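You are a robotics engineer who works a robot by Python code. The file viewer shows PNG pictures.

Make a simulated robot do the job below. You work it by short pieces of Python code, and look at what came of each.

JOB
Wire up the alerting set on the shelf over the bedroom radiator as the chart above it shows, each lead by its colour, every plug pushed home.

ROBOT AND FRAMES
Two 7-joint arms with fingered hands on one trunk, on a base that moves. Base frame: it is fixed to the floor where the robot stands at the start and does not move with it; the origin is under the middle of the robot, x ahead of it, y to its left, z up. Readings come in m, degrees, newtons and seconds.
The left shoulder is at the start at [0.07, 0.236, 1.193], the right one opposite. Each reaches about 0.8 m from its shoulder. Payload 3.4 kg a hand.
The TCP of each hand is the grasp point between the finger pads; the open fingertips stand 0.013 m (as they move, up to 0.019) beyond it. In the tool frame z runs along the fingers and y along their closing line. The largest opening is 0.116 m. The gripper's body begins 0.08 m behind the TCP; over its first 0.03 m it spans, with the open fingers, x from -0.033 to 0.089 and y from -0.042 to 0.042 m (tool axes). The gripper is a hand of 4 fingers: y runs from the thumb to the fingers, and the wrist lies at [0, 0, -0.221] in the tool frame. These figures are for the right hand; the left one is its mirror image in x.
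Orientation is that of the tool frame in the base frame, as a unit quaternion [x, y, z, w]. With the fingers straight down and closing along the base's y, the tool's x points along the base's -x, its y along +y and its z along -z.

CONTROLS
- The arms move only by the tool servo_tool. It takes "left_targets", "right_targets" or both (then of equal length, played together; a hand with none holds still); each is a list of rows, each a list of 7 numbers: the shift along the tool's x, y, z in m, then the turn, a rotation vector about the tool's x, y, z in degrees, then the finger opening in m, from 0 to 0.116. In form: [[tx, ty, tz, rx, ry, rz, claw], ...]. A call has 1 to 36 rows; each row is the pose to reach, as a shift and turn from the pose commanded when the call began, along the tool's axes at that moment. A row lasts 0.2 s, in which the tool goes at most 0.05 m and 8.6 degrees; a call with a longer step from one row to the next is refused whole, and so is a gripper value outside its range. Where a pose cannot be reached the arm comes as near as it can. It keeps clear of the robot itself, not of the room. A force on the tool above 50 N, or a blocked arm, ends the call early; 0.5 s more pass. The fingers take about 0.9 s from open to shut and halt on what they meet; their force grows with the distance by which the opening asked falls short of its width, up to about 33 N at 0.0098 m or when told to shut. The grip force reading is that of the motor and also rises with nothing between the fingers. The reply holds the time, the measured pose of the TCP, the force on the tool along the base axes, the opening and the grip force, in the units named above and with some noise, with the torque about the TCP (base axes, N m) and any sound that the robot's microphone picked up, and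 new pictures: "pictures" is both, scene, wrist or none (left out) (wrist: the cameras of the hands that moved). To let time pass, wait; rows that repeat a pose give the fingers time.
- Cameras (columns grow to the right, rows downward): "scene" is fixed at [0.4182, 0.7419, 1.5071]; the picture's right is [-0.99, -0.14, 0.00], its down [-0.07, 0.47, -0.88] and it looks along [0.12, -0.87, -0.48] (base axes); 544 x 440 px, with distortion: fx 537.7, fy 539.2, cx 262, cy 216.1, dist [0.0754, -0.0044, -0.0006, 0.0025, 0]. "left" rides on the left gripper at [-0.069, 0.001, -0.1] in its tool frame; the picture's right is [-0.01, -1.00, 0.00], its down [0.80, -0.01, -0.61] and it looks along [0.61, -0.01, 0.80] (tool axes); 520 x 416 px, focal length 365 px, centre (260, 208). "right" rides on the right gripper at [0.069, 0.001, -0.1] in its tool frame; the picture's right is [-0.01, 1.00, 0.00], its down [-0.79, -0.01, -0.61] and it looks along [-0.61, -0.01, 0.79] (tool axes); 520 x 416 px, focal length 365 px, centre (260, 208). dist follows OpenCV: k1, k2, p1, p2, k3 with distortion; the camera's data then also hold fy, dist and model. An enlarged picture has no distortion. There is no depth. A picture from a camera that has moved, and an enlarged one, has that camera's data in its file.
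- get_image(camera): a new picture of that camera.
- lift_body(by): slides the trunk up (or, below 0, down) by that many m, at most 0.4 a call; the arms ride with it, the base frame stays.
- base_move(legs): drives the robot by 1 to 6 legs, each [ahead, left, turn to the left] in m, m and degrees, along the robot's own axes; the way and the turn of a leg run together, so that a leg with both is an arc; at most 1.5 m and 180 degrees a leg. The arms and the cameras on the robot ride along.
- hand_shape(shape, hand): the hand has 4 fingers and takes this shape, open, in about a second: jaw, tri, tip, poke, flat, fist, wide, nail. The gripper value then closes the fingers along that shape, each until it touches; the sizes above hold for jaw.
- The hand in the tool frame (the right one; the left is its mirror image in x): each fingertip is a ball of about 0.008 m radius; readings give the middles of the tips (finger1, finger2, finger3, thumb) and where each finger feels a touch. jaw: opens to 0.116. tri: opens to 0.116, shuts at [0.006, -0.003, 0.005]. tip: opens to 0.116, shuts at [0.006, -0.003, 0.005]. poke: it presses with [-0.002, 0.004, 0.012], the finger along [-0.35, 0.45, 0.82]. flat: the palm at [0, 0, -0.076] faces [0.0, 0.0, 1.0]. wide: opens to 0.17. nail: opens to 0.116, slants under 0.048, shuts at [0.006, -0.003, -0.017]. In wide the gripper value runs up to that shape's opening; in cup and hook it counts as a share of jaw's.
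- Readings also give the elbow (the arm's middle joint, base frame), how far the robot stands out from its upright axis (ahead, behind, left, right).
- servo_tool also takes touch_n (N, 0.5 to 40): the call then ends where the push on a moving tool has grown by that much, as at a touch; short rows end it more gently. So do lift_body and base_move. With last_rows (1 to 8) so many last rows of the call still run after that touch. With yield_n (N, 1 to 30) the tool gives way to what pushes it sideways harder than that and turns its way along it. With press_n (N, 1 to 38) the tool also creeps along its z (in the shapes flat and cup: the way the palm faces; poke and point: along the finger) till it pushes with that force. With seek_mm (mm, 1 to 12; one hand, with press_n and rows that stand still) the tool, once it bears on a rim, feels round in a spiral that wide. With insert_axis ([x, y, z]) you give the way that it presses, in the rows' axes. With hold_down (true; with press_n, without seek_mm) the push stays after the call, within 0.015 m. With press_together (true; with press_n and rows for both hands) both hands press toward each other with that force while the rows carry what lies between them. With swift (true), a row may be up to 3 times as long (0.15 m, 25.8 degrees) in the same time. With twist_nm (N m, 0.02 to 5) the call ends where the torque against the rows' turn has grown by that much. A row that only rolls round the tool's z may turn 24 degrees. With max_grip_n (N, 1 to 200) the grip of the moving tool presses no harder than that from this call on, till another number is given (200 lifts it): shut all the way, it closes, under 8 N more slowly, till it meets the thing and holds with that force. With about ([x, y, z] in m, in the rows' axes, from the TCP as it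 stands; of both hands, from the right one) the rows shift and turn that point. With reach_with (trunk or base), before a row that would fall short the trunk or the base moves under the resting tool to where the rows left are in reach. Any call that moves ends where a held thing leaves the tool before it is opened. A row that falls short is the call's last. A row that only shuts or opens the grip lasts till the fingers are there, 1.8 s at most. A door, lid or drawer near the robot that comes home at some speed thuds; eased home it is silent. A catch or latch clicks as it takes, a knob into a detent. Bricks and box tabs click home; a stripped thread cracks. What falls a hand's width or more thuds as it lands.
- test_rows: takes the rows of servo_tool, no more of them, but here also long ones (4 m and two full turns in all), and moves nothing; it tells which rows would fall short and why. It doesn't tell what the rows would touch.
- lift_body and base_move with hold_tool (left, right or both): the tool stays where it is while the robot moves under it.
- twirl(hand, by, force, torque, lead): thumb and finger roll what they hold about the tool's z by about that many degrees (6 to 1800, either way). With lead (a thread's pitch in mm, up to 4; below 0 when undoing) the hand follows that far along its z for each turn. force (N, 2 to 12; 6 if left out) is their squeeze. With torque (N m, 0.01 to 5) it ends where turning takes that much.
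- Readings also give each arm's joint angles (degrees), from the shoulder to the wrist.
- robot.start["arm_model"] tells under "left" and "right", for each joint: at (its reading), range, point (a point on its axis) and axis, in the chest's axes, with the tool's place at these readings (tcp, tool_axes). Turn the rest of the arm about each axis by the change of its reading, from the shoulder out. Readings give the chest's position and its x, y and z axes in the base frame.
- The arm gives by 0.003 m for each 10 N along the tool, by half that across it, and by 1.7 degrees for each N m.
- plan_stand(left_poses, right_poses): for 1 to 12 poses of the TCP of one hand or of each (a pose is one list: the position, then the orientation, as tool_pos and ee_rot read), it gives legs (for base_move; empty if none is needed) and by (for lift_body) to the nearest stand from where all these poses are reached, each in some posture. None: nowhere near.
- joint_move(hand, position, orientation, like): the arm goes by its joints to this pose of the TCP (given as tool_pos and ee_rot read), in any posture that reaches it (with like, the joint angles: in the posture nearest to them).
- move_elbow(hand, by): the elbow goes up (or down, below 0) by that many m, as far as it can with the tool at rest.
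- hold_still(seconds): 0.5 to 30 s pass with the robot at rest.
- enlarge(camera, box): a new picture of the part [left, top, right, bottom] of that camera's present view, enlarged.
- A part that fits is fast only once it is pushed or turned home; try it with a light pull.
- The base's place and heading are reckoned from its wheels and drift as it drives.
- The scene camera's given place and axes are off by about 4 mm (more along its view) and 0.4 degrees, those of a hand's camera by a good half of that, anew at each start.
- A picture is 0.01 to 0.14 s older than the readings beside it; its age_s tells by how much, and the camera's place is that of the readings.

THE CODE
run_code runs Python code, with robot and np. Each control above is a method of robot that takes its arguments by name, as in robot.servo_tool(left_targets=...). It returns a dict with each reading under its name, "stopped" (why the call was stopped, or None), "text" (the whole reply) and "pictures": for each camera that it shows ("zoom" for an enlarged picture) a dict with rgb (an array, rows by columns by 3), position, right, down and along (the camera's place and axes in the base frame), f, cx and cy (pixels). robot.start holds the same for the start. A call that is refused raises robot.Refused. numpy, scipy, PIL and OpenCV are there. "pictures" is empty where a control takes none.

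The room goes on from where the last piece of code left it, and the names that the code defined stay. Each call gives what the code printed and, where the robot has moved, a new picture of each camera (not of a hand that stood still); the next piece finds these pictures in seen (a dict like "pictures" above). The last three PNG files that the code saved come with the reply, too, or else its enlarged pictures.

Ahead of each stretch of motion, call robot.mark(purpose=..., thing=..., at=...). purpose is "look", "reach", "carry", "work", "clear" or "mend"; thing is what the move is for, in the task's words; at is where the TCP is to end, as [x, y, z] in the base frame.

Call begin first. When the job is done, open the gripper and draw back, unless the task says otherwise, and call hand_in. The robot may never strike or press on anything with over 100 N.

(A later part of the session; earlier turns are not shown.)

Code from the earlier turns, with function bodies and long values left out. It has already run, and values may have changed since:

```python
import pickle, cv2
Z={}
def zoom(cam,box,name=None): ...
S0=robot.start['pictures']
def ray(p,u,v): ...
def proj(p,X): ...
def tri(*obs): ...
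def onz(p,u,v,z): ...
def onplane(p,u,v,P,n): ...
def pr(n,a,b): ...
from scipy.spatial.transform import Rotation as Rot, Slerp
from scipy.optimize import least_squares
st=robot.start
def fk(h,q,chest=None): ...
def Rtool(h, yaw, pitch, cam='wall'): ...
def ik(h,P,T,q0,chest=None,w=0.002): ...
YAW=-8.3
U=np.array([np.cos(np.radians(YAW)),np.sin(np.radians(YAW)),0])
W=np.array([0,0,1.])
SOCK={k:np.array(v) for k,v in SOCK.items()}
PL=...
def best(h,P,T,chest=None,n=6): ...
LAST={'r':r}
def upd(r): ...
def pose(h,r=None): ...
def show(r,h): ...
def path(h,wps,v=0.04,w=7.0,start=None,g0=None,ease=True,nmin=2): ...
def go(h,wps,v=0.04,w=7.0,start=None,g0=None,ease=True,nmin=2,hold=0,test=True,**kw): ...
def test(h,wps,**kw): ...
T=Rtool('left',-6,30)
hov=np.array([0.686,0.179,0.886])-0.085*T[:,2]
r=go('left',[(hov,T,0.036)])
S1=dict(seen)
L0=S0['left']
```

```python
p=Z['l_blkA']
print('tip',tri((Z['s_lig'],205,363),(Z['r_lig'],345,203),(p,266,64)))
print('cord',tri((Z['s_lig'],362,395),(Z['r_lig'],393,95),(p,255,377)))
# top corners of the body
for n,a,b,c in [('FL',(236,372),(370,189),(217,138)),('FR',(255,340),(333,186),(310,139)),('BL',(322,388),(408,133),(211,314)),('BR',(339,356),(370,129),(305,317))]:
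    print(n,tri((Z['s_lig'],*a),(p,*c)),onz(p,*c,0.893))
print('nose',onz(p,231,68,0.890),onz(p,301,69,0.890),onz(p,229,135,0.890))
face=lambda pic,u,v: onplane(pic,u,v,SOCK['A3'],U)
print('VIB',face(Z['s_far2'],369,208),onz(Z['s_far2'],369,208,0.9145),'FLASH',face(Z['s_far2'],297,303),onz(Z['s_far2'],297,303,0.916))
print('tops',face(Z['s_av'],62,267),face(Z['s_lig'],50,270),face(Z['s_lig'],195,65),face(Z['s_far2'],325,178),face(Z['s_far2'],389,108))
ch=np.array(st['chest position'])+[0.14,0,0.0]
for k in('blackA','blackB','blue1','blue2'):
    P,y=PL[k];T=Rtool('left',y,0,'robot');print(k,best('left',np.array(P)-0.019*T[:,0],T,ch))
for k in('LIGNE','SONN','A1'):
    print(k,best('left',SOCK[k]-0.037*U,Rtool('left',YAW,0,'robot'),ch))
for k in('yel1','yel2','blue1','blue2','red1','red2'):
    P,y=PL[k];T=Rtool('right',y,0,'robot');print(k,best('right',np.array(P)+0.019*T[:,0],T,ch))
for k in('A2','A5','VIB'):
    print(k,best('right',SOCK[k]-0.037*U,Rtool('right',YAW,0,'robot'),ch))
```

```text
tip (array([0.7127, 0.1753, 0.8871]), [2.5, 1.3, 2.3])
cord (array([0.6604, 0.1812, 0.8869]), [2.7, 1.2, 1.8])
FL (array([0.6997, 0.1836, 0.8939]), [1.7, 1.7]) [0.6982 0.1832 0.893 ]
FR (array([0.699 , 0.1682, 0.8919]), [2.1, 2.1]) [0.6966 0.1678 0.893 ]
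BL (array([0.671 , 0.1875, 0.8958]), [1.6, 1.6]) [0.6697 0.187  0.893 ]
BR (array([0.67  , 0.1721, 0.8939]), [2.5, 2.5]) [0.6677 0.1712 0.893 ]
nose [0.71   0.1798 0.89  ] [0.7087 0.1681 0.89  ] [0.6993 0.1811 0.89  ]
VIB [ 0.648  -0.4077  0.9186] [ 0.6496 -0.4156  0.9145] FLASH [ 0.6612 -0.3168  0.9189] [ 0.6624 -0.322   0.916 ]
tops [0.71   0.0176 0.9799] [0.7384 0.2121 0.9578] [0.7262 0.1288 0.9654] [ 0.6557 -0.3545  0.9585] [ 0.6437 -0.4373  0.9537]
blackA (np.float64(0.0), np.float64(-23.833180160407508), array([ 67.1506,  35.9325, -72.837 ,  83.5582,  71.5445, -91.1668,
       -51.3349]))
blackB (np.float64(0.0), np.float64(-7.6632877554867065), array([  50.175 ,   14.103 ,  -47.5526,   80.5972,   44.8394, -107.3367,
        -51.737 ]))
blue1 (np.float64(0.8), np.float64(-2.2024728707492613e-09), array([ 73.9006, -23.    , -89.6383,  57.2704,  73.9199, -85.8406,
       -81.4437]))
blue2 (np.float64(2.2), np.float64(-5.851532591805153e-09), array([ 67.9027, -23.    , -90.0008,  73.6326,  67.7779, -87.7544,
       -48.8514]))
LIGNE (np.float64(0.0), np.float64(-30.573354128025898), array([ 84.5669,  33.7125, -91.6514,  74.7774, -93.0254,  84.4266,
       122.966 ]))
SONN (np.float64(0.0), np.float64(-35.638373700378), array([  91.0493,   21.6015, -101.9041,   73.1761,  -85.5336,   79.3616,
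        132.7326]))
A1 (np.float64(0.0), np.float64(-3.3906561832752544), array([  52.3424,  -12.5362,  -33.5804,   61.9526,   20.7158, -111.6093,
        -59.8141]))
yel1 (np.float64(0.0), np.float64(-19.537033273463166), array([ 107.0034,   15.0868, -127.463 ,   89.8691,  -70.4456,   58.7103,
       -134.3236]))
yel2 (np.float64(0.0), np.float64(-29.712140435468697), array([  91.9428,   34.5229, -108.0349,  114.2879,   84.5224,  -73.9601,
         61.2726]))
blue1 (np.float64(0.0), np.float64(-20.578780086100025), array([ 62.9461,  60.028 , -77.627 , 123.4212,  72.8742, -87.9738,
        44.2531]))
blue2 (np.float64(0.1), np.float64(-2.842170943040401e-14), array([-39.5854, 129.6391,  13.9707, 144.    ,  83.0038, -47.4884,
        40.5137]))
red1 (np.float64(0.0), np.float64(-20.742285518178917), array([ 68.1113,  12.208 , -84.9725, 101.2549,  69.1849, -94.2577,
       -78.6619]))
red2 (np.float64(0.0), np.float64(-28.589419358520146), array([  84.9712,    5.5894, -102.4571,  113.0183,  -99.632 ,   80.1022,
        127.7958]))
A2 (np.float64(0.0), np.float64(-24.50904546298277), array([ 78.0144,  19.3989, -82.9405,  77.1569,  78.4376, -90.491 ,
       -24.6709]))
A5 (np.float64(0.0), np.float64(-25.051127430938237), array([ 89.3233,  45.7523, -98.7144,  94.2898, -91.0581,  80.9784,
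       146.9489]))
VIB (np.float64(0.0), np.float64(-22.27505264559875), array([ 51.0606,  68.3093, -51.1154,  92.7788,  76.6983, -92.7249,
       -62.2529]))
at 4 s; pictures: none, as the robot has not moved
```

```python
SOCK['VIB']=np.array([0.648,-0.408,0.918]);SOCK['FLASH']=np.array([0.6612,-0.318,0.918])
def tcp_for(h,C,yaw):
    # TCP such that the front finger pair (tips) sit at C, camera on the robot's side
    T=Rtool(h,yaw,0,'robot');u=np.array([np.cos(np.radians(yaw)),np.sin(np.radians(yaw)),0])
    return np.array(C)-0.019*u+[0,0,0.005],T
def pq(P,T): return [*map(float,P),*map(float,Rot.from_matrix(T).as_quat())]
Lp=[pq(*tcp_for('left',*PL[k])) for k in('blackA','blackB')]+[pq(*tcp_for('left',SOCK[k]-0.012*U,YAW)) for k in('LIGNE','A1')]
Rp=[pq(*tcp_for('right',*PL[k])) for k in('yel1','yel2','blue1','blue2','red1','red2')]+[pq(*tcp_for('right',SOCK[k]-0.012*U,YAW)) for k in('SONN','A2','A4','A5','FLASH','VIB')]
for a,b in[(Lp,Rp),(Lp,None),(None,Rp)]:
    kw={}
    if a: kw['left_poses']=a
    if b: kw['right_poses']=b
    t=robot.plan_stand(**kw);print(t['text'])
for stand in([0.15,0.0,0.05],[0.17,0.05,0.08],[0.15,0.10,0.08]):
    ch=np.array(st['chest position'])+stand;print('stand',stand)
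    for h,ps,ns in(('left',Lp,['bA','bB','LIGNE','A1']),('right',Rp,['yel1','yel2','blue1','blue2','red1','red2','SONN','A2','A4','A5','FLASH','VIB'])):
        s=''
        for p_,n in zip(ps,ns):
            q0=np.array([85,25,-95,80,-90,80,125.]) if h=='left' else np.array([80,30,-90,90,80,-85,-20.])
            q,e=ik(h,np.array(p_[:3]),Rot.from_quat(p_[3:]).as_matrix(),q0,ch,w=0.0005)
            s+=f'\n   {n} e={e:.1f} {np.round(q).astype(int)}'
        print(h,s)
```

```text
legs: [[0.3, 0.0, 0.0]]
by: 0.2
legs: [[0.225, 0.0, 0.0]]
by: 0.0
legs: [[0.225, 0.15, 0.0]]
by: 0.1
stand [0.15, 0.0, 0.05]
left 
   bA e=0.0 [  80   37 -100   83  -96   74  132]
   bB e=0.0 [  80   24 -100   80  -97   75  142]
   LIGNE e=0.0 [ 83  33 -97  74 -92  78 123]
   A1 e=0.0 [ 82   3 -97  60 -93  79 140]
right 
   yel1 e=0.0 [ 70  24 -89  89  72 -83  48]
   yel2 e=0.0 [ 66  36 -89 113  67 -85  58]
   blue1 e=0.0 [ 68  60 -92 122  69 -79  46]
   blue2 e=0.0 [ 66  77 -99 142  61 -75  34]
   red1 e=0.0 [  77   11 -101  100   75  -79  -74]
   red2 e=0.0 [  76    5 -104  111   71  -81  -52]
   SONN e=0.5 [ 78 -23 -90  22  81 -81 -36]
   A2 e=0.0 [ 78  19 -91  76  80 -83 -24]
   A4 e=0.0 [ 78  37 -91  89  80 -82 -29]
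   A5 e=0.0 [ 77  46 -91  93  81 -81 -33]
   FLASH e=0.0 [ 77  61 -91  96  82 -79 -46]
   VIB e=0.0 [ 76  71 -91  92  85 -77 -60]
stand [0.17, 0.05, 0.08]
left 
   bA e=0.0 [  77   31 -101   84  -99   71  140]
   bB e=0.0 [  76   16 -101   77 -100   73  147]
   LIGNE e=0.0 [ 80  28 -99  75 -95  75 131]
   A1 e=0.0 [ 78  -6 -99  52 -95  77 142]
right 
   yel1 e=0.0 [ 66  34 -90  97  69 -80  46]
   yel2 e=0.0 [ 62  47 -91 119  62 -81  55]
   blue1 e=0.0 [ 65  69 -96 123  66 -71  40]
   blue2 e=0.0 [  64   88 -105  140   56  -66   25]
   red1 e=0.0 [  76   20 -107  109   70  -75  -73]
   red2 e=0.0 [  74   14 -111  120   64  -78  -49]
   SONN e=0.0 [ 75  -4 -92  50  79 -80 -26]
   A2 e=0.0 [ 75  30 -93  85  78 -79 -24]
   A4 e=0.0 [ 75  47 -93  95  78 -77 -32]
   A5 e=0.0 [ 74  54 -93  97  79 -76 -38]
   FLASH e=0.0 [ 74  68 -93  95  82 -73 -53]
   VIB e=0.0 [ 73  75 -93  88  86 -71 -68]
stand [0.15, 0.1, 0.08]
left 
   bA e=0.0 [  77   19 -100   72  -98   72  139]
   bB e=0.0 [  76    4 -100   61  -97   73  144]
   LIGNE e=0.0 [ 80  16 -98  63 -94  76 130]
   A1 e=0.8 [  74  -23  -90   25 -102   78  131]
right 
   yel1 e=0.0 [ 67  40 -90  95  71 -77  39]
   yel2 e=0.0 [ 64  55 -92 117  66 -77  47]
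   blue1 e=0.0 [ 67  74 -96 118  71 -69  30]
   blue2 e=0.0 [  67   93 -104  134   63  -63   12]
   red1 e=0.0 [  77   30 -107  112   70  -73  -79]
   red2 e=0.0 [  76   26 -112  125   63  -76  -55]
   SONN e=0.0 [ 75   3 -91  54  79 -80 -30]
   A2 e=0.0 [ 75  35 -92  83  79 -78 -32]
   A4 e=0.0 [ 75  50 -92  89  80 -76 -41]
   A5 e=0.0 [ 74  56 -92  89  81 -75 -48]
   FLASH e=0.0 [ 73  67 -91  85  85 -73 -64]
   VIB e=0.0 [ 72  72 -90  74  89 -72 -80]
at 4 s; pictures: scene
```

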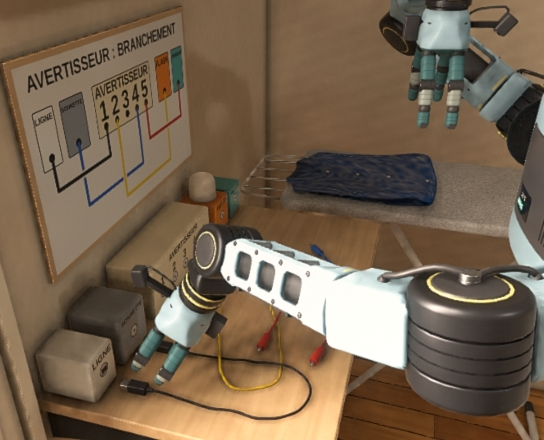

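```python
robot.mark(purpose='reach',thing='black lead, plug for LIGNE',at=[0.665,0.18,0.891])
r=upd(robot.base_move(legs=[[0.18,0.05,0]],hold_tool='left'));show(r,'left');print(r['robot x, y, heading'])
if r['stopped'] is None:
    r=upd(robot.lift_body(by=0.09,hold_tool='left'));show(r,'left');print(r['robot x, y, heading'],r['stands out'])
```

```text
t 8.4 stopped None | pos [0.6385 0.1835 0.9595] z [ 0.5003 -0.0492 -0.8644] y [0.1027 0.9947 0.0029] F [0.5, -0.6, -0.8] M [0.01, 0.02, -0.02] open 0.0352 grip 0.0
   tips [[-0.0191, 0.0256, 0.0047], [0.0191, 0.0244, 0.0047], [0.0193, -0.0251, 0.0049], [-0.0192, -0.0264, 0.0045]] q [101.5, 50.2, -110.0, 130.1, -122.4, 70.2, -8.2] chest [0.1805, 0.0488, 1.1932]
[0.1772, 0.0472, 0.1]
t 9.8 stopped the arm was blocked (right hand on something outside, ahead, 1.54 m up); the commanded pose is now the measured one | pos [0.6387 0.1852 0.9576] z [ 0.5003 -0.0492 -0.8644] y [0.1027 0.9947 0.0029] F [0.3, -0.6, 0.0] M [0.02, -0.01, 0.02] open 0.0352 grip 0.1
   tips [[-0.0191, 0.0256, 0.0047], [0.0191, 0.0244, 0.0047], [0.0193, -0.0251, 0.0049], [-0.0192, -0.0264, 0.0045]] q [98.0, 49.2, -112.3, 128.7, -127.5, 68.1, -6.3] chest [0.1785, 0.0493, 1.2197]
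   > the right wrist leant on something, up to 30 N
   > stops so far: 1
   > stopped: the arm was blocked (right hand on something outside, ahead, 1.54 m up); the commanded pose is now the measured one
[0.1769, 0.0471, 0.1] [0.497, 0.263, 0.496, 0.409]
at 10 s; pictures: scene, right, left
```

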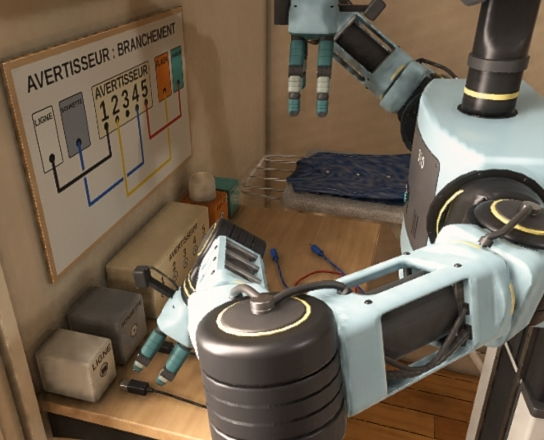

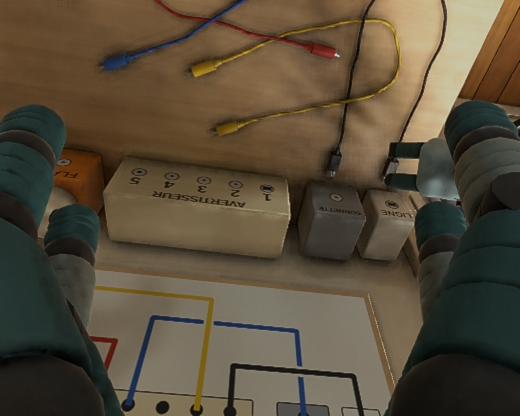

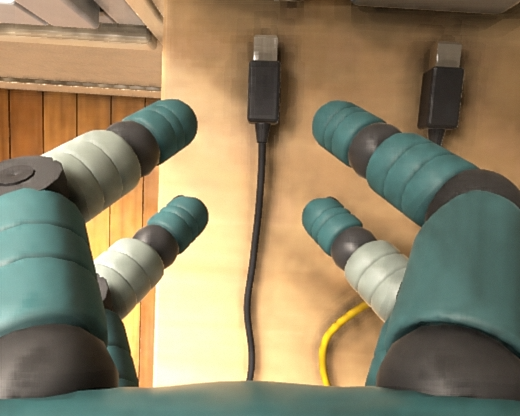

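```python
print(r['text'])
S2=dict(seen)
for h in('left','right'):
    P,T,pts=fk(h,r[h+'_joint angles'],r['chest position']);print(h,P,pts[3],pts[5])
p=zoom('right',[90,140,430,300],'r_units2')
```

```text
time_s: 9.8
left_tool_pos: [0.6387, 0.1852, 0.9576]
left_ee_rot: [0.05, 0.964, -0.012, 0.26]
left_contact_force: [0.3, -0.6, 0.0]
left_torque: [0.02, -0.01, 0.02]
left_opening: 0.0352
left_grip_force: 0.1
left_shape: tip
left_fingertips: [[-0.0191, 0.0256, 0.0047], [0.0191, 0.0244, 0.0047], [0.0193, -0.0251, 0.0049], [-0.0192, -0.0264, 0.0045]]
left_joint angles: [98.0, 49.2, -112.3, 128.7, -127.5, 68.1, -6.3]
left_elbow: [0.4457, 0.4754, 1.2333]
right_tool_pos: [0.4492, -0.0258, 1.2855]
right_ee_rot: [-0.001, 1.0, -0.003, -0.003]
right_contact_force: [0.8, -0.6, 0.4]
right_torque: [0.0, 0.0, 0.0]
right_opening: 0.1159
right_grip_force: 0.1
right_shape: jaw
right_fingertips: [[0.0192, 0.0656, 0.0056], [-0.0189, 0.0664, 0.005], [-0.019, -0.0661, 0.0043], [0.0191, -0.0664, 0.0046]]
right_joint angles: [121.0, 27.8, -64.1, 107.7, 132.9, -115.4, 6.4]
right_elbow: [0.4586, -0.2898, 1.3612]
the right wrist leant on something, up to 30 N
trunk travel left (down, up): [-0.727, 0.213]
robot x, y, heading: [0.1769, 0.0471, 0.1]
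stands out: [0.497, 0.263, 0.496, 0.409]
chest position: [0.1785, 0.0493, 1.2197]
chest axes: [[1.0, 0.0003, -0.002], [-0.0003, 1.0, -0.0004], [0.002, 0.0004, 1.0]]
stops so far: 1
stopped: the arm was blocked (right hand on something outside, ahead, 1.54 m up); the commanded pose is now the measured one
left [0.6369 0.1831 0.9605] [0.4435 0.4748 1.2375] [0.5256 0.1941 1.1516]
right [ 0.4464 -0.0259  1.2869] [ 0.4561 -0.2919  1.362 ] [ 0.4465 -0.0246  1.5083]
at 10 s; pictures: 037_zoom.png
```

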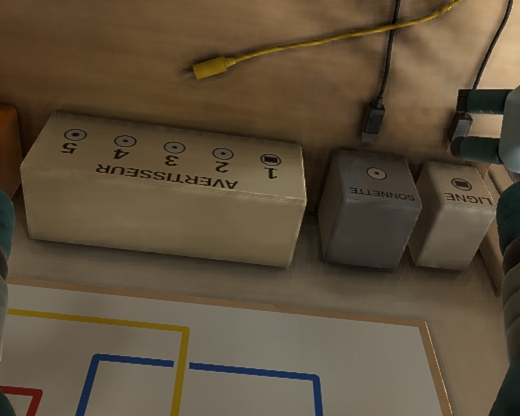

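```python
P,T=pose('right')
Pw=np.array([0.50,-0.17,1.08]);Tw=Rtool('right',-15,0,'robot')
wp=[(P+[0,-0.005,-0.05],T,0.10),(Pw,Tw,0.05)]
t=test('right',wp)
if 'every row is in reach' in t['text']:
    robot.mark(purpose='mend',thing='right wrist away from the thing overhead',at=list(Pw))
    r=go('right',wp)
```

```text
9 rows: every row is in reach
right fingertips at the last pose, as now bent (base frame): [[0.499, -0.101, 1.075], [0.535, -0.111, 1.076], [0.501, -0.239, 1.075], [0.465, -0.229, 1.075]]
t 13.0 stopped None | pos [ 0.5007 -0.1705  1.0818] z [ 0.  0. -1.] y [0.2598 0.9657 0.    ] F [0.2, 0.3, 0.0] M [0.0, -0.02, -0.01] open 0.0489 grip 0.1
   tips [[0.0196, 0.0337, 0.0055], [-0.0192, 0.0323, 0.0047], [-0.0187, -0.0328, 0.0054], [0.0194, -0.0334, 0.0049]] q [104.4, 70.8, -86.1, 137.2, 106.0, -98.4, -7.3] chest [0.1782, 0.0485, 1.2199]
   > right joints allow a turn about the tool's z of: [180.0, -160.0]
   > stops so far: 1
at 13 s; pictures: scene, right
```

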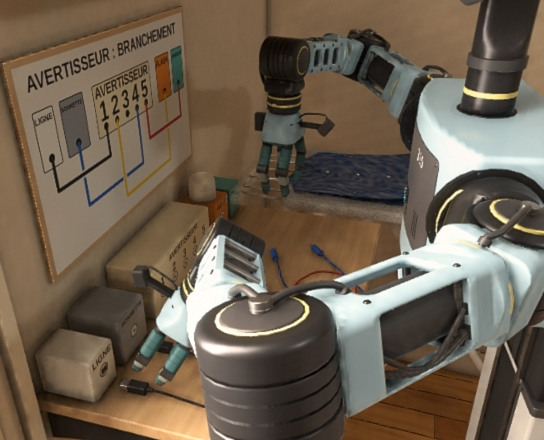

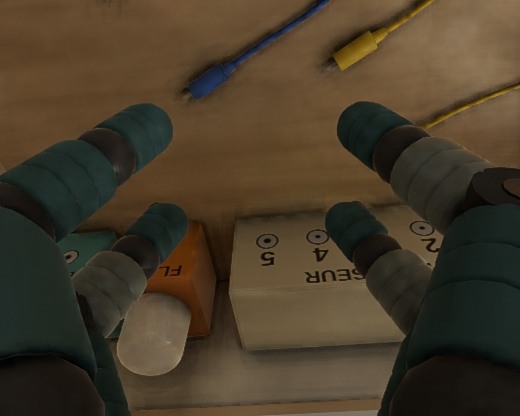

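```python
S3=dict(seen)
p=zoom('left',[200,15,330,155],'l_blkA2')
print([onz(S2['left'],u,v,0.893) for u,v in[(264.5,62),(263,123)]],[onz(S1['left'],u,v,0.893) for u,v in[(265.5,67),(264,127)]])
P0,T0=pose('left')
C=np.array([0.683,0.178,0.886])
Pg,Tg=tcp_for('left',C,-7)
hov=Pg+[0,0,0.045]
wp=[]
for f in np.linspace(0,1,7)[1:]:
    Tm=Rtool('left',-6-f,30*(1-f),'wall')@Rot.from_euler('z',-180*f,degrees=True).as_matrix()
    wp.append((P0+(hov-P0)*f,Tm,0.034))
print(np.abs(wp[-1][1]-Tg).max())
t=test('left',wp,w=8)
```

```text
[array([0.6951, 0.1761, 0.893 ]), array([0.666 , 0.1796, 0.893 ])] [array([0.6973, 0.1759, 0.893 ]), array([0.6684, 0.1793, 0.893 ])]
1.249000902703301e-16
25 rows: every row is in reach
left fingertips at the last pose, as now bent (base frame): [[0.642, 0.155, 0.931], [0.68, 0.152, 0.931], [0.686, 0.201, 0.931], [0.649, 0.207, 0.931]]
at 13 s; pictures: scene, 041_zoom.png
```

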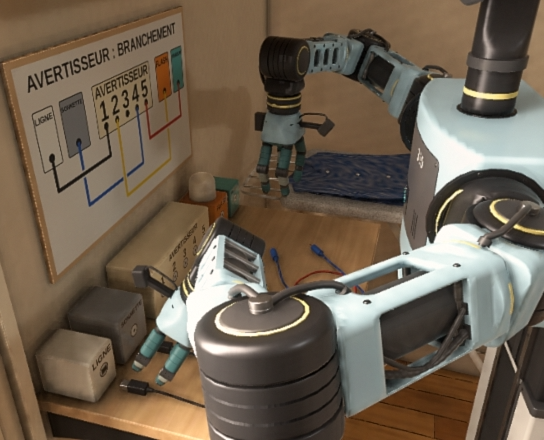

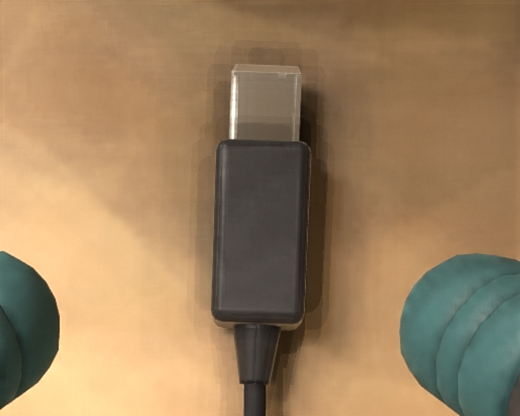

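```python
robot.mark(purpose='reach',thing='black lead, plug for LIGNE',at=list(Pg))
r=go('left',wp,w=8)
p=zoom('left',[170,90,350,300],'l_blkA3')
```

```text
t 18.5 stopped None | pos [0.6661 0.1784 0.936 ] z [-0.0019  0.0021 -1.    ] y [-0.1238 -0.9923 -0.0019] F [-0.9, 0.5, -0.3] M [0.0, -0.01, -0.03] open 0.0351 grip 0.0
   tips [[-0.0194, 0.0252, 0.0051], [0.0191, 0.0244, 0.0047], [0.0193, -0.0251, 0.0049], [-0.0192, -0.0264, 0.0045]] q [82.4, 35.9, -91.2, 94.5, -96.7, 85.0, 141.8] chest [0.1783, 0.049, 1.2213]
   > left joints allow a turn about the tool's z of: [310.0, -30.0]
   > stops so far: 1
at 18 s; pictures: scene, left, 045_zoom.png
```

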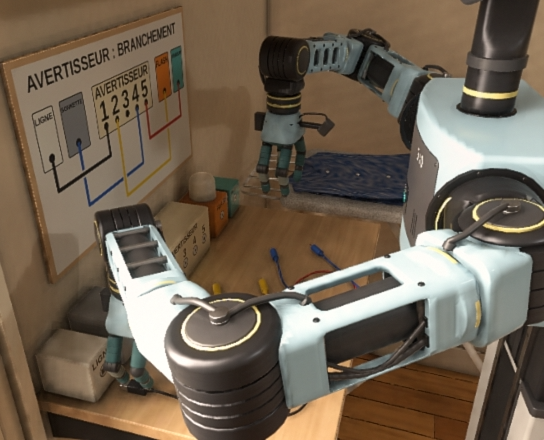

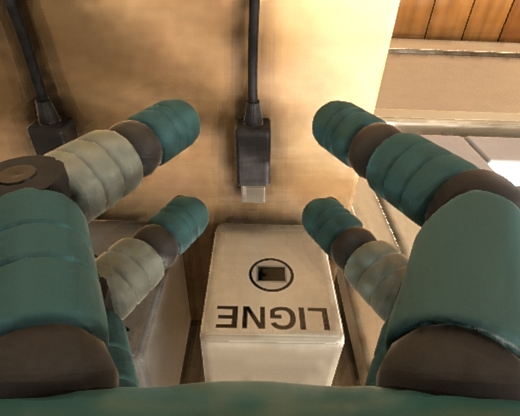

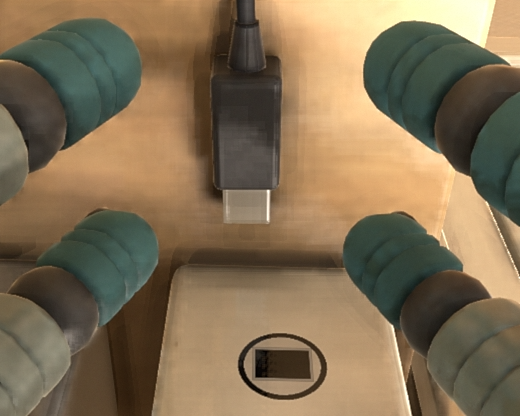

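```python
a=Z['l_blkA2'];b=Z['l_blkA3']
pb=zoom('left',[225,95,285,215],'l_blkA4')
ps=zoom('left',[235,245,310,305],'l_ligne')
for n,u,v in[('FL',(217,142),(279,189)),('FR',(310,143),(215,189)),('BL',(211,319),(282,76)),('BR',(305,322),(212,75)),('noseL',(232,73),(270,222)),('noseR',(302,74),(223,222)),('cord',(255,383),(246,23))]:
    print(n,tri((a,*u),(b,*v)),onz(b,*v,0.893))
print('LIGNE',tri((Z['r_units2'],461.5,184),(b,283,366)),tri((Z['s_lig'],120.5,290),(b,283,366)),tri((Z['r_lig'],374.5,311),(b,283,366)))
P,T=pose('left')
for t_ in LAST['r']['left_fingertips']: print(proj(seen['left'],P+T@np.array(t_)))
```

```text
FL (array([0.6973, 0.1803, 0.883 ]), [0.6, 0.6]) [0.6906 0.1801 0.893 ]
FR (array([0.6957, 0.1641, 0.8826]), [0.7, 0.7]) [0.6888 0.165  0.893 ]
BL (array([0.6675, 0.1842, 0.8809]), [0.8, 0.8]) [0.6618 0.1836 0.893 ]
BR (array([0.6655, 0.1677, 0.8806]), [0.4, 0.4]) [0.6598 0.1688 0.893 ]
noseL (array([0.7093, 0.1766, 0.8805]), [0.5, 0.5]) [0.7    0.1769 0.893 ]
noseR (array([0.708 , 0.1643, 0.8802]), [0.7, 0.7]) [0.6987 0.1654 0.893 ]
cord (array([0.6557, 0.1772, 0.8766]), [0.8, 0.8]) [0.6493 0.1775 0.893 ]
LIGNE (array([0.7256, 0.1782, 0.9202]), [2.5, 2.5]) (array([0.7377, 0.175 , 0.9103]), [3.4, 3.4]) (array([0.7208, 0.1772, 0.9253]), [2.8, 2.8])
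[181.2219 136.759 ]
[195.5788 229.8188]
[325.6186 230.695 ]
[344.1889 139.4324]
at 18 s; pictures: 047_zoom.png, 048_zoom.png
```

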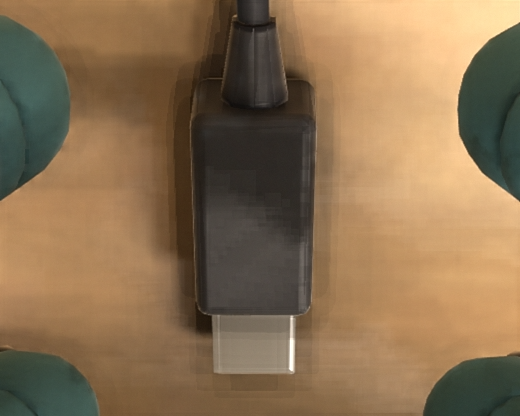

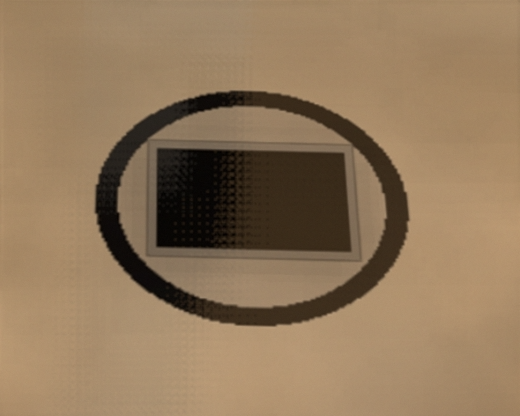

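```python
Z['r3']=S3['right'];Z['r2full']=S2['right']
pr3=zoom('right',[225,205,345,275],'r3a')
pr3=zoom('right',[170,0,400,115],'r3b')
OBS=[] # (pic name, cam, epoch, point, u, v, sigma in px)
def ob(pic,cam,ep,pts,s=1.5):
    for n,(u,v) in pts.items(): OBS.append((pic,cam,ep,n,u,v,s))
ob('s_lig','scene',0,{'LIGNE':(120.5,290),'SONN':(266,100),'bAcord':(362,395),'bBcord':(479,197)})
ob('s_av','scene',0,{'A1':(119,349),'A2':(175,277),'A3':(225.5,210),'A4':(273,148),'A5':(316.5,91)})
ob('s_far','scene',0,{'FLASH':(356,269),'A5':(268,385)})
ob('s_far2','scene',0,{'FLASH':(297,303),'VIB':(369,208)})
ob('r_lig','right',0,{'LIGNE':(374.5,311),'SONN':(124,285),'bAcord':(393,95),'bBcord':(136,71)})
ob('r2','right',0,{'A1':(141,153),'A2':(71,145.5)},1)
ob('r1','right',0,{'A3':(467.5,138.5),'A4':(396,131),'A5':(323,123.5),'FLASH':(154,106)},1)
ob('s_blue','scene',0,{'b1c':(130,226),'b2c':(413,195)},2);ob('r_blue','right',0,{'b1c':(320,337),'b2c':(182,94)},2)
ob('s_yel','scene',0,{'y1c':(112,212),'y2c':(399,183)},2);ob('r_yel','right',0,{'y1c':(310,328),'y2c':(231,120)},2)
ob('s_red','scene',0,{'r1c':(149,110),'r2c':(470,192)},2);ob('r_red','right',0,{'r1c':(129,323),'r2c':(230,70)},2);ob('l_red','left',0,{'r1c':(333,116),'r2c':(219,357)},2)
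ob('l_blkA','left',0,{'bAcord':(255,377),'bFL':(217,138),'bFR':(310,139),'nL':(231,68),'nR':(301,69)},2)
ob('l_blkA2','left',1,{'bAcord':(255,383),'bFL':(217,142),'bFR':(310,143),'nL':(232,73),'nR':(302,74)},2)
ob('l_blkA4','left',1,{'bAcord':(254,22),'bFL':(311,314),'bFR':(197,314),'nL':(296,373),'nR':(213,373)},2.5)
ob('l_ligne','left',1,{'LIGNE':(252.5,201)},2)
ob('r_units2','right',1,{'LIGNE':(461.5,184),'SONN':(377,173.5),'A1':(271,160),'A2':(223,154),'A3':(174.5,147.5),'A4':(125.5,141),'A5':(76,135)},1)
ob('r3','right',1,{'A5':(267.5,241.5),'A4':(317.5,236.5),'A2':(421,228),'VIB':(70,257)},1)
```

```text
at 18 s; pictures: 049_zoom.png, 050_zoom.png
```

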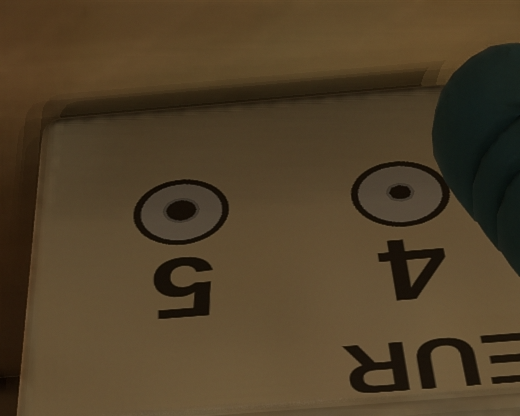

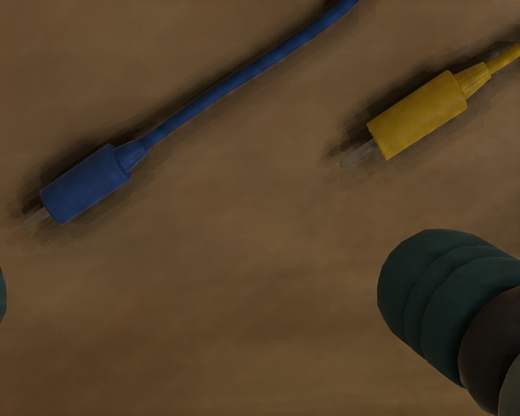

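```python
ob('r3a','right',1,{'A5':(181,211),'A4':(400,192.5)},1.5)
ob('r3b','right',1,{'b1c':(146,142),'y2c':(488,69)},1.5)
CAL={'scene':np.zeros(6),'left':np.zeros(6),'right':np.zeros(6),'drift':np.zeros(3)}
def corr(p,cam,ep=1,cal=None,extra=None):
    cal=cal or CAL
    A=np.stack([p['right'],p['down'],p['along']],1);A=Rot.from_matrix(A).as_matrix();c=cal[cam]+(0 if extra is None else extra)
    pos=p['position']+A@c[:3];A=A@Rot.from_rotvec(c[3:]).as_matrix()
    if ep==0 or cam=='scene':
        d=cal['drift'];Rz=Rot.from_euler('z',d[2]).as_matrix();pos=Rz@pos+[d[0],d[1],0];A=Rz@A
    q=dict(p);q.update(position=pos,right=A[:,0],down=A[:,1],along=A[:,2]);return q
PTS={}
def BA(extra_res=None,verbose=True):
    names=sorted({o[3] for o in OBS});gk=lambda o:(o[1],)+tuple(np.round(Z[o[0]]['position'],3))
    groups=sorted({gk(o) for o in OBS if o[1]!='scene'})
    X0=[]
    for n in names:
        oo=[(corr(Z[o[0]],o[1],o[2]),o[4],o[5]) for o in OBS if o[3]==n]
        X0.append(PTS[n] if n in PTS else tri(*oo)[0])
    x0=np.r_[CAL['scene'],CAL['left'],CAL['right'],CAL['drift'],np.zeros(6*len(groups)),np.ravel(X0)]
    ng=len(groups)
    def unpack(x):
        return {'scene':x[:6],'left':x[6:12],'right':x[12:18],'drift':x[18:21]},x[21:21+6*ng].reshape(-1,6),dict(zip(names,x[21+6*ng:].reshape(-1,3)))
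    def f(x):
        cal,G,X=unpack(x);res=[];cache={}
        for o in OBS:
            if o[0] not in cache: cache[o[0]]=corr(Z[o[0]],o[1],o[2],cal,None if o[1]=='scene' else G[groups.index(gk(o))])
            res+=list((proj(cache[o[0]],X[o[3]])-o[4:6])/o[6])
        res+=list(cal['scene']/[.004,.004,.006,.007,.007,.007])
        for h in('left','right'): res+=list(cal[h]/[.0023,.0023,.003,.004,.004,.004])
        res+=list(cal['drift']/[.004,.004,.005])
        res+=list((G/[.0004,.0004,.0004,.002,.002,.002]).ravel())
        zs=np.array([X[n][2] for n in SOCK if n in X]);res+=list((zs-zs.mean())/.0004)
        if extra_res: res+=list(extra_res(X))
        return np.array(res)
    s=least_squares(f,x0,x_scale=1e-3)
    cal,G,X=unpack(s.x);CAL.update({k:v.copy() for k,v in cal.items()});PTS.update(X)
    if verbose:
        print('rms',np.sqrt(np.mean(s.fun[:2*len(OBS)]**2)),'cost',s.cost)
        for k,v in CAL.items(): print(k,v[:3]*1000,np.degrees(v[3:]))
        cov=np.linalg.inv(s.jac.T@s.jac);sd=np.sqrt(np.diag(cov))[21+6*ng:].reshape(-1,3)
        for n,e in zip(names,sd): print(n,X[n],np.round(e*1000,1))
        bad=[(o[0],o[3],np.round(s.fun[2*i:2*i+2],1)) for i,o in enumerate(OBS) if np.abs(s.fun[2*i:2*i+2]).max()>2.5];print('bad',bad)
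def ex(X):
    z=np.array([X[n][2] for n in('b1c','b2c','y1c','y2c')]);z2=np.array([X[n][2] for n in('bAcord','bBcord')])
    return np.r_[(z-z.mean())/.0007,(z2-z2.mean())/.0005]
BA(ex)
```

```text
rms 0.2702013187112465 cost 10.897246112957955
scene [1.74   0.5069 1.947 ] [-0.0484  0.3274  0.0587]
left [ 1.0359  1.2806 -0.3891] [-0.1905 -0.1066 -0.0141]
right [-0.8981  0.1006  4.1222] [ 0.1443 -0.0028 -0.0666]
drift [-3.3546 -1.1264 -0.7934] []
A1 [ 0.6947 -0.019   0.9194] [1.1 0.9 2.1]
A2 [ 0.687  -0.0666  0.9194] [1.1 0.9 2.1]
A3 [ 0.6797 -0.1142  0.9194] [1.2 1.1 2.1]
A4 [ 0.6722 -0.1614  0.9194] [1.3 1.1 2.1]
A5 [ 0.6648 -0.2089  0.9194] [1.4 1.2 2.1]
FLASH [ 0.6479 -0.3166  0.9192] [1.7 1.6 2.1]
LIGNE [0.7257 0.1777 0.9194] [1.  0.5 2.1]
SONN [0.7116 0.0885 0.9194] [1.  0.7 2.1]
VIB [ 0.6338 -0.4044  0.9194] [1.9 2.4 2.2]
b1c [ 0.5084 -0.1927  0.8878] [1.3 1.2 2.1]
b2c [ 0.4134 -0.2259  0.8877] [1.5 1.5 2.2]
bAcord [0.6536 0.1779 0.8865] [0.7 0.4 2.2]
bBcord [0.6418 0.089  0.8865] [0.9 0.7 2.2]
bFL [0.6932 0.1807 0.8928] [1.1 0.4 2.7]
bFR [0.6917 0.1652 0.8924] [1.  0.5 2.7]
nL [0.7046 0.1773 0.8906] [1.2 0.5 2.8]
nR [0.7034 0.1655 0.8904] [1.2 0.5 2.8]
r1c [0.4963 0.0272 0.8895] [0.9 0.9 2.1]
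r2c [0.4053 0.0486 0.8892] [1.  1.  2.1]
y1c [ 0.6022 -0.0528  0.8874] [1.1 1.  2.1]
y2c [ 0.516  -0.0791  0.8877] [1.1 0.9 2.1]
bad []
at 18 s; pictures: none, as the robot has not moved
```

```python
MID=[] # (pic, cam, world point on the midline between a finger pair, measured u)
def mid(pic,h,r_,u_near,u_far,s=1.5):
    P,T=pose(h,r_);tp=np.array(r_[h+'_fingertips']);sg=1 if h=='right' else -1
    for side,u in((1,u_near),(-1,u_far)):
        if u is None: continue
        m=tp[np.sign(tp[:,0]*sg)==side].mean(0);m[1]*=0.5
        MID.append((pic,h,P+T@m,u,s))
mid('l_blkA3','left',LAST['r'],252.0,250.5,2.0)
import inspect
def BA(extra_res=None,verbose=True):
    names=sorted({o[3] for o in OBS});gk=lambda o:(o[1],)+tuple(np.round(Z[o[0]]['position'],3))
    groups=sorted({gk(o) for o in OBS if o[1]!='scene'})
    X0=[]
    for n in names:
        oo=[(corr(Z[o[0]],o[1],o[2]),o[4],o[5]) for o in OBS if o[3]==n]
        X0.append(PTS[n] if n in PTS else tri(*oo)[0])
    x0=np.r_[CAL['scene'],CAL['left'],CAL['right'],CAL['drift'],np.zeros(6*len(groups)),np.ravel(X0)]
    ng=len(groups)
    def unpack(x):
        return {'scene':x[:6],'left':x[6:12],'right':x[12:18],'drift':x[18:21]},x[21:21+6*ng].reshape(-1,6),dict(zip(names,x[21+6*ng:].reshape(-1,3)))
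    def f(x):
        cal,G,X=unpack(x);res=[];cache={}
        for o in OBS:
            if o[0] not in cache: cache[o[0]]=corr(Z[o[0]],o[1],o[2],cal,None if o[1]=='scene' else G[groups.index(gk(o))])
            res+=list((proj(cache[o[0]],X[o[3]])-o[4:6])/o[6])
        for pic,h,Pm,u,s_ in MID: res.append((proj(corr(Z[pic],h,1,cal),Pm)[0]-u)/s_)
        res+=list(cal['scene']/[.004,.004,.006,.007,.007,.007])
        for h in('left','right'): res+=list(cal[h]/[.0023,.0023,.003,.004,.004,.004])
        res+=list(cal['drift']/[.004,.004,.005])
        res+=list((G/[.0004,.0004,.0004,.002,.002,.002]).ravel())
        zs=np.array([X[n][2] for n in SOCK if n in X]);res+=list((zs-zs.mean())/.0004)
        if extra_res: res+=list(extra_res(X))
        return np.array(res)
    s=least_squares(f,x0,x_scale=1e-3)
    cal,G,X=unpack(s.x);CAL.update({k:v.copy() for k,v in cal.items()});PTS.update(X)
    if verbose:
        print('rms',np.sqrt(np.mean(s.fun[:2*len(OBS)]**2)),'cost',s.cost,'mid',s.fun[2*len(OBS):2*len(OBS)+len(MID)])
        for k,v in CAL.items(): print(k,v[:3]*1000,np.degrees(v[3:]))
        cov=np.linalg.inv(s.jac.T@s.jac);sd=np.sqrt(np.diag(cov))[21+6*ng:].reshape(-1,3)
        for n,e in zip(names,sd):
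            if verbose is True or n in verbose: print(n,X[n],np.round(e*1000,1))
        bad=[(o[0],o[3],np.round(s.fun[2*i:2*i+2],1)) for i,o in enumerate(OBS) if np.abs(s.fun[2*i:2*i+2]).max()>2.5];print('bad',bad)
BA(ex,verbose=['LIGNE','A1','A5','VIB','bAcord','bFL','bFR','nL','nR'])
c=corr(Z['l_blkA4'],'left');zt=(PTS['bFL'][2]+PTS['bFR'][2])/2
F=onz(c,254,314,zt);B=onz(c,253.5,116,zt);print(F,B,np.degrees(np.arctan2(*(F-B)[[1,0]])),np.linalg.norm(F-B))
print(pose('left')[0])
```

```text
rms 0.2687453483781729 cost 13.327081794901476 mid [0.6556 0.9333]
scene [1.672  0.6749 2.2607] [-0.0444  0.3426  0.0848]
left [ 2.1     1.1905 -0.2373] [-0.1905 -0.2239 -0.0841]
right [-0.7239 -0.0768  4.2177] [ 0.1455 -0.0228 -0.0499]
drift [-3.2736 -0.7688 -0.5685] []
A1 [ 0.6947 -0.0189  0.9192] [1.1 0.9 2.1]
A5 [ 0.6648 -0.2088  0.9191] [1.4 1.2 2.1]
LIGNE [0.7258 0.1778 0.9191] [1.  0.5 2.1]
VIB [ 0.6338 -0.4043  0.9192] [1.9 2.4 2.2]
bAcord [0.6537 0.1779 0.8862] [0.7 0.4 2.2]
bFL [0.6933 0.1807 0.8925] [1.1 0.4 2.7]
bFR [0.6918 0.1652 0.8921] [1.  0.5 2.7]
nL [0.7048 0.1773 0.8903] [1.2 0.5 2.8]
nR [0.7035 0.1655 0.8901] [1.2 0.5 2.8]
bad []
[0.6926 0.1735 0.8923] [0.6633 0.1772 0.8923] -7.222738232620021 0.02950838805710438
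[0.6661 0.1784 0.936 ]
at 18 s; pictures: none, as the robot has not moved
```

```python
Pg,Tg=tcp_for('left',[0.6772,0.1754,0.888],-7.3)
robot.mark(purpose='reach',thing='black lead, plug for LIGNE',at=list(Pg))
r=go('left',[(np.r_[Pg[:2],0.900],Tg,0.030)],v=0.012,hold=1)
R_blkA5=r
p=zoom('left',[190,90,330,330],'l_blkA5')
p=zoom('left',[215,185,295,265],'l_blkA6')
```

```text
t 19.9 stopped None | pos [0.6568 0.1771 0.9011] z [-0.0019  0.0021 -1.    ] y [-0.1258 -0.9921 -0.0019] F [0.6, 0.3, 0.1] M [0.0, 0.03, -0.01] open 0.0289 grip 0.0
   tips [[-0.0187, 0.0232, 0.0041], [0.0188, 0.021, 0.0042], [0.0188, -0.0232, 0.0054], [-0.019, -0.0234, 0.0052]] q [79.0, 35.9, -93.1, 94.8, -99.9, 81.4, 142.7] chest [0.1783, 0.049, 1.2213]
   > left joints allow a turn about the tool's z of: [310.0, -30.0]
   > stops so far: 1
at 20 s; pictures: scene, left, 052_zoom.png, 053_zoom.png
```

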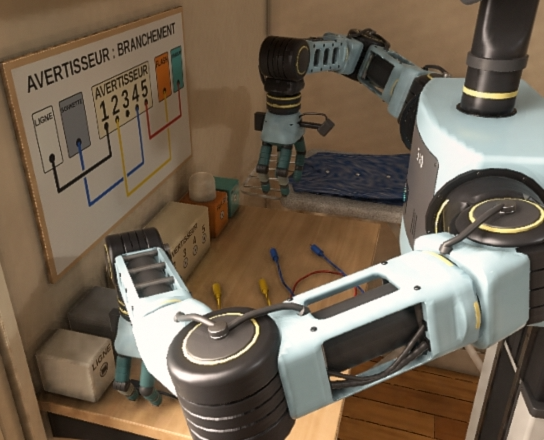

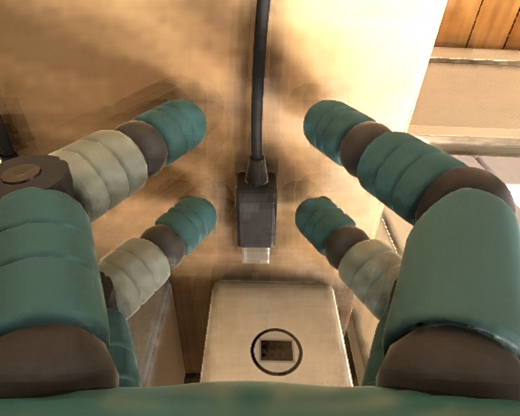

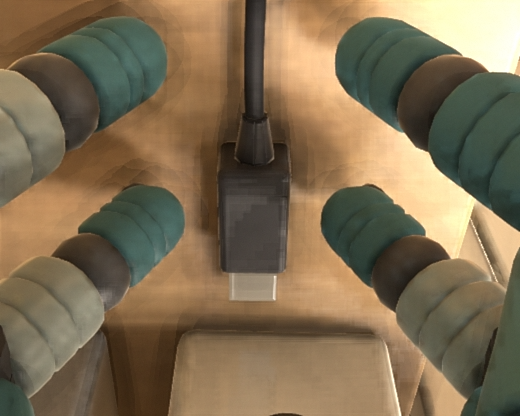

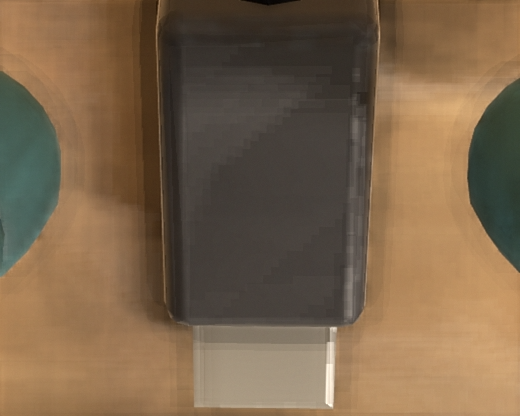

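```python
p=zoom('left',[236,320,316,384],'l_ligne2')
rows=[[0,0,0.001*(i+1),0,0,0,0.030] for i in range(12)]
r=upd(robot.servo_tool(left_targets=rows,touch_n=2.5));show(r,'left')
```

```text
t 22.3 stopped stopped in row 9 (left hand): the force on the tool changed by as much as was asked; the commanded pose now lies on the row's line, as far along as the tool got | pos [0.6577 0.1778 0.8944] z [ 0.0003  0.004  -1.    ] y [-0.1258 -0.9921 -0.004 ] F [-0.5, 0.5, -0.4] M [0.01, 0.0, -0.01] open 0.031 grip 0.0
   tips [[-0.0187, 0.0232, 0.0041], [0.0188, 0.021, 0.0042], [0.0188, -0.0232, 0.0054], [-0.0188, -0.0228, 0.0031]] q [78.3, 35.8, -93.4, 94.4, -100.6, 80.7, 142.7] chest [0.1781, 0.0491, 1.2212]
   > left joints allow a turn about the tool's z of: [310.0, -30.0]
   > stops so far: 1
   > stopped in row 9 (left hand): the force on the tool changed by as much as was asked; the commanded pose now lies on the row's line, as far along as the tool got
at 22 s; pictures: scene, left, 055_zoom.png
```

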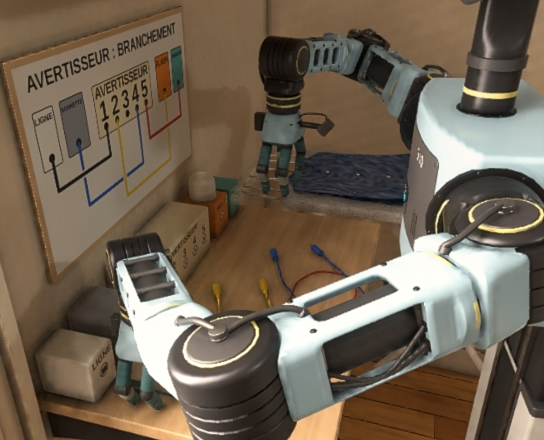

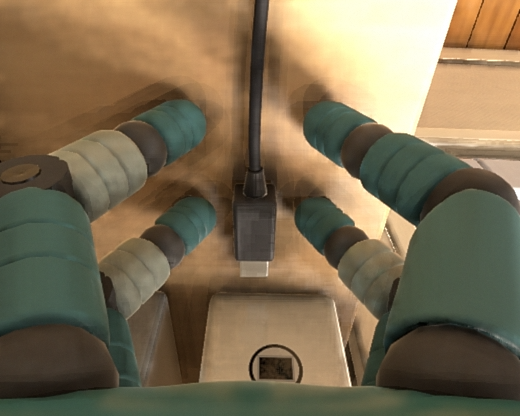

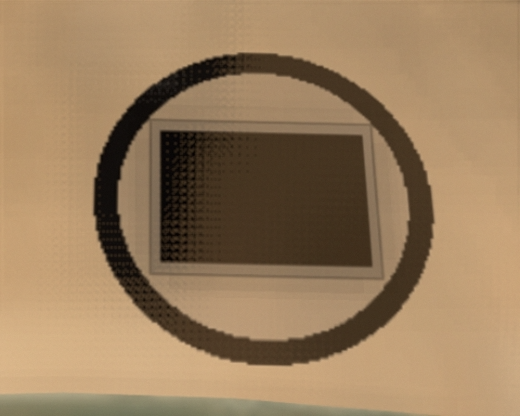

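```python
R_touch=r
pb=zoom('left',[215,170,295,290],'l_blkA7')
rows=[[0,0,0,0,0,0,g] for g in(0.022,0.016,0.010,0.006,0.006)]
r=upd(robot.servo_tool(left_targets=rows));show(r,'left')
pb=zoom('left',[215,170,295,290],'l_blkA8')
```

```text
t 24.3 stopped None | pos [0.6578 0.1773 0.8947] z [ 0.0001  0.002  -1.    ] y [-0.1258 -0.9921 -0.002 ] F [0.7, -0.2, -0.4] M [0.01, 0.02, 0.02] open 0.0149 grip 30.6
   tips [[-0.0187, 0.002, -0.0012], [0.0187, 0.0117, 0.0031], [0.0195, -0.0124, 0.0026], [-0.0192, -0.008, 0.0009]] q [78.3, 35.7, -93.4, 94.4, -100.5, 80.7, 142.6] chest [0.1782, 0.0491, 1.2213]
   > left_mean force: [-0.07, -0.06, -0.13]
   > left_touch: [-, [0.0189, 0.0079, 0.0023], [0.0189, -0.0077, 0.0028], -]
   > left joints allow a turn about the tool's z of: [310.0, -30.0]
   > stops so far: 1
at 24 s; pictures: scene, left, 058_zoom.png, 060_zoom.png
```

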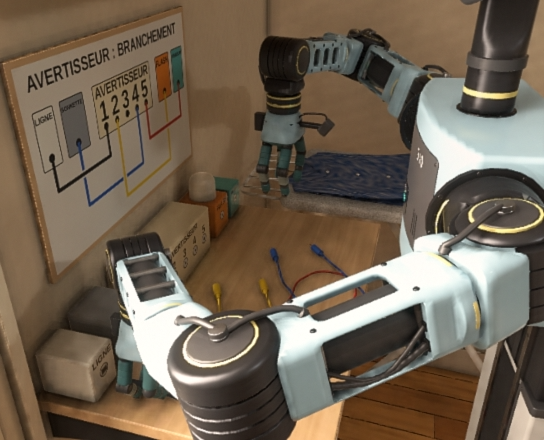

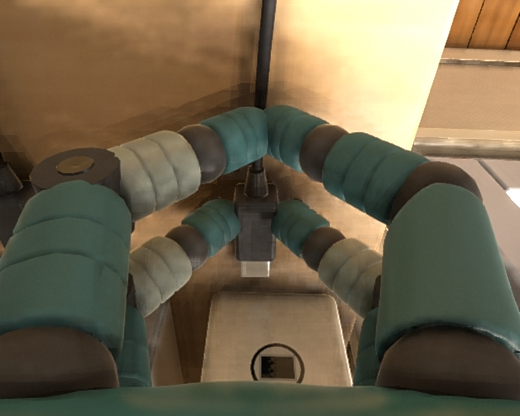

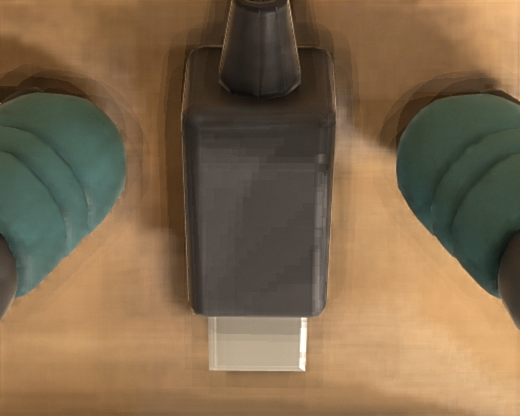

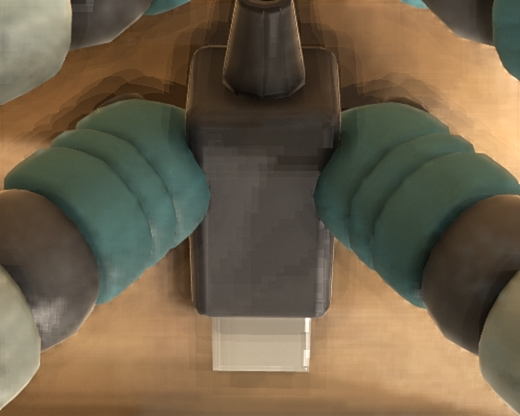

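```python
R_grip=r
def ring(pic,guess=None,thr=None):
    """sub-pixel centre of the printed ring: returns ellipse of its outer edge"""
    g=cv2.GaussianBlur(cv2.cvtColor(pic['rgb'],cv2.COLOR_RGB2GRAY),(0,0),1.0)
    t,m=cv2.threshold(g,0,255,cv2.THRESH_BINARY_INV+cv2.THRESH_OTSU) if thr is None else cv2.threshold(g,thr,255,cv2.THRESH_BINARY_INV)
    cs,_=cv2.findContours(m,cv2.RETR_LIST,cv2.CHAIN_APPROX_NONE);out=[]
    for c in cs:
        if len(c)<40: continue
        e=cv2.fitEllipse(c);A=np.pi*e[1][0]*e[1][1]/4
        if abs(cv2.contourArea(c)/A-1)<0.02 and (guess is None or np.hypot(e[0][0]-guess[0],e[0][1]-guess[1])<30): out.append((A,e,c[:,0].astype(float)))
    out.sort(key=lambda a:-a[0]);return out
def ring_on_face(pic,cam,P,n,guess=None,thr=None):
    o=ring(pic,guess,thr);c=corr(pic,cam);v=np.cross(W,n);res=[]
    for A,e,pts in o[:2]:
        X=np.array([onplane(c,u,w_,P,n) for u,w_ in pts]);a=np.c_[(X-P)@v,X[:,2]-P[2]]*1000
        E=cv2.fitEllipse(a.astype(np.float32));C=P+(E[0][0]*v+E[0][1]*W)/1000
        res.append((C,np.round(E[1],2),round(E[2]),proj(c,C)))
    return res
YAW=-9.0
U=np.array([np.cos(np.radians(YAW)),np.sin(np.radians(YAW)),0]);V=np.array([-U[1],U[0],0])
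for n in('l_ligne','l_ligne2'):
    for x in ring_on_face(Z[n],'left',PTS['LIGNE'],U): print(n,x)
```

```text
l_ligne (array([0.7258, 0.1782, 0.9191]), array([21.18, 21.36]), 73, array([251.2121, 202.2197]))
l_ligne (array([0.7258, 0.1783, 0.9191]), array([18.31, 18.42]), 56, array([251.78  , 202.3231]))
Traceback (most recent call last):
  File "code27", line 23, in <module>
    for x in ring_on_face(Z[n],'left',PTS['LIGNE'],U): print(n,x)
             ~~~~~~~~~~~~^^^^^^^^^^^^^^^^^^^^^^^^^^^^
  File "code27", line 14, in ring_on_face
    o=ring(pic,guess,thr);c=corr(pic,cam);v=np.cross(W,n);res=[]
  File "code27", line 11, in ring
    if abs(cv2.contourArea(c)/A-1)<0.02 and (guess is None or np.hypot(e[0][0]-guess[0],e[0][1]-guess[1])<30): out.append((A,e,c[:,0].astype(float)))
           ~~~~~~~~~~~~~~~~~~^~
ZeroDivisionError: float division by zero
at 24 s; pictures: none, as the robot has not moved
```

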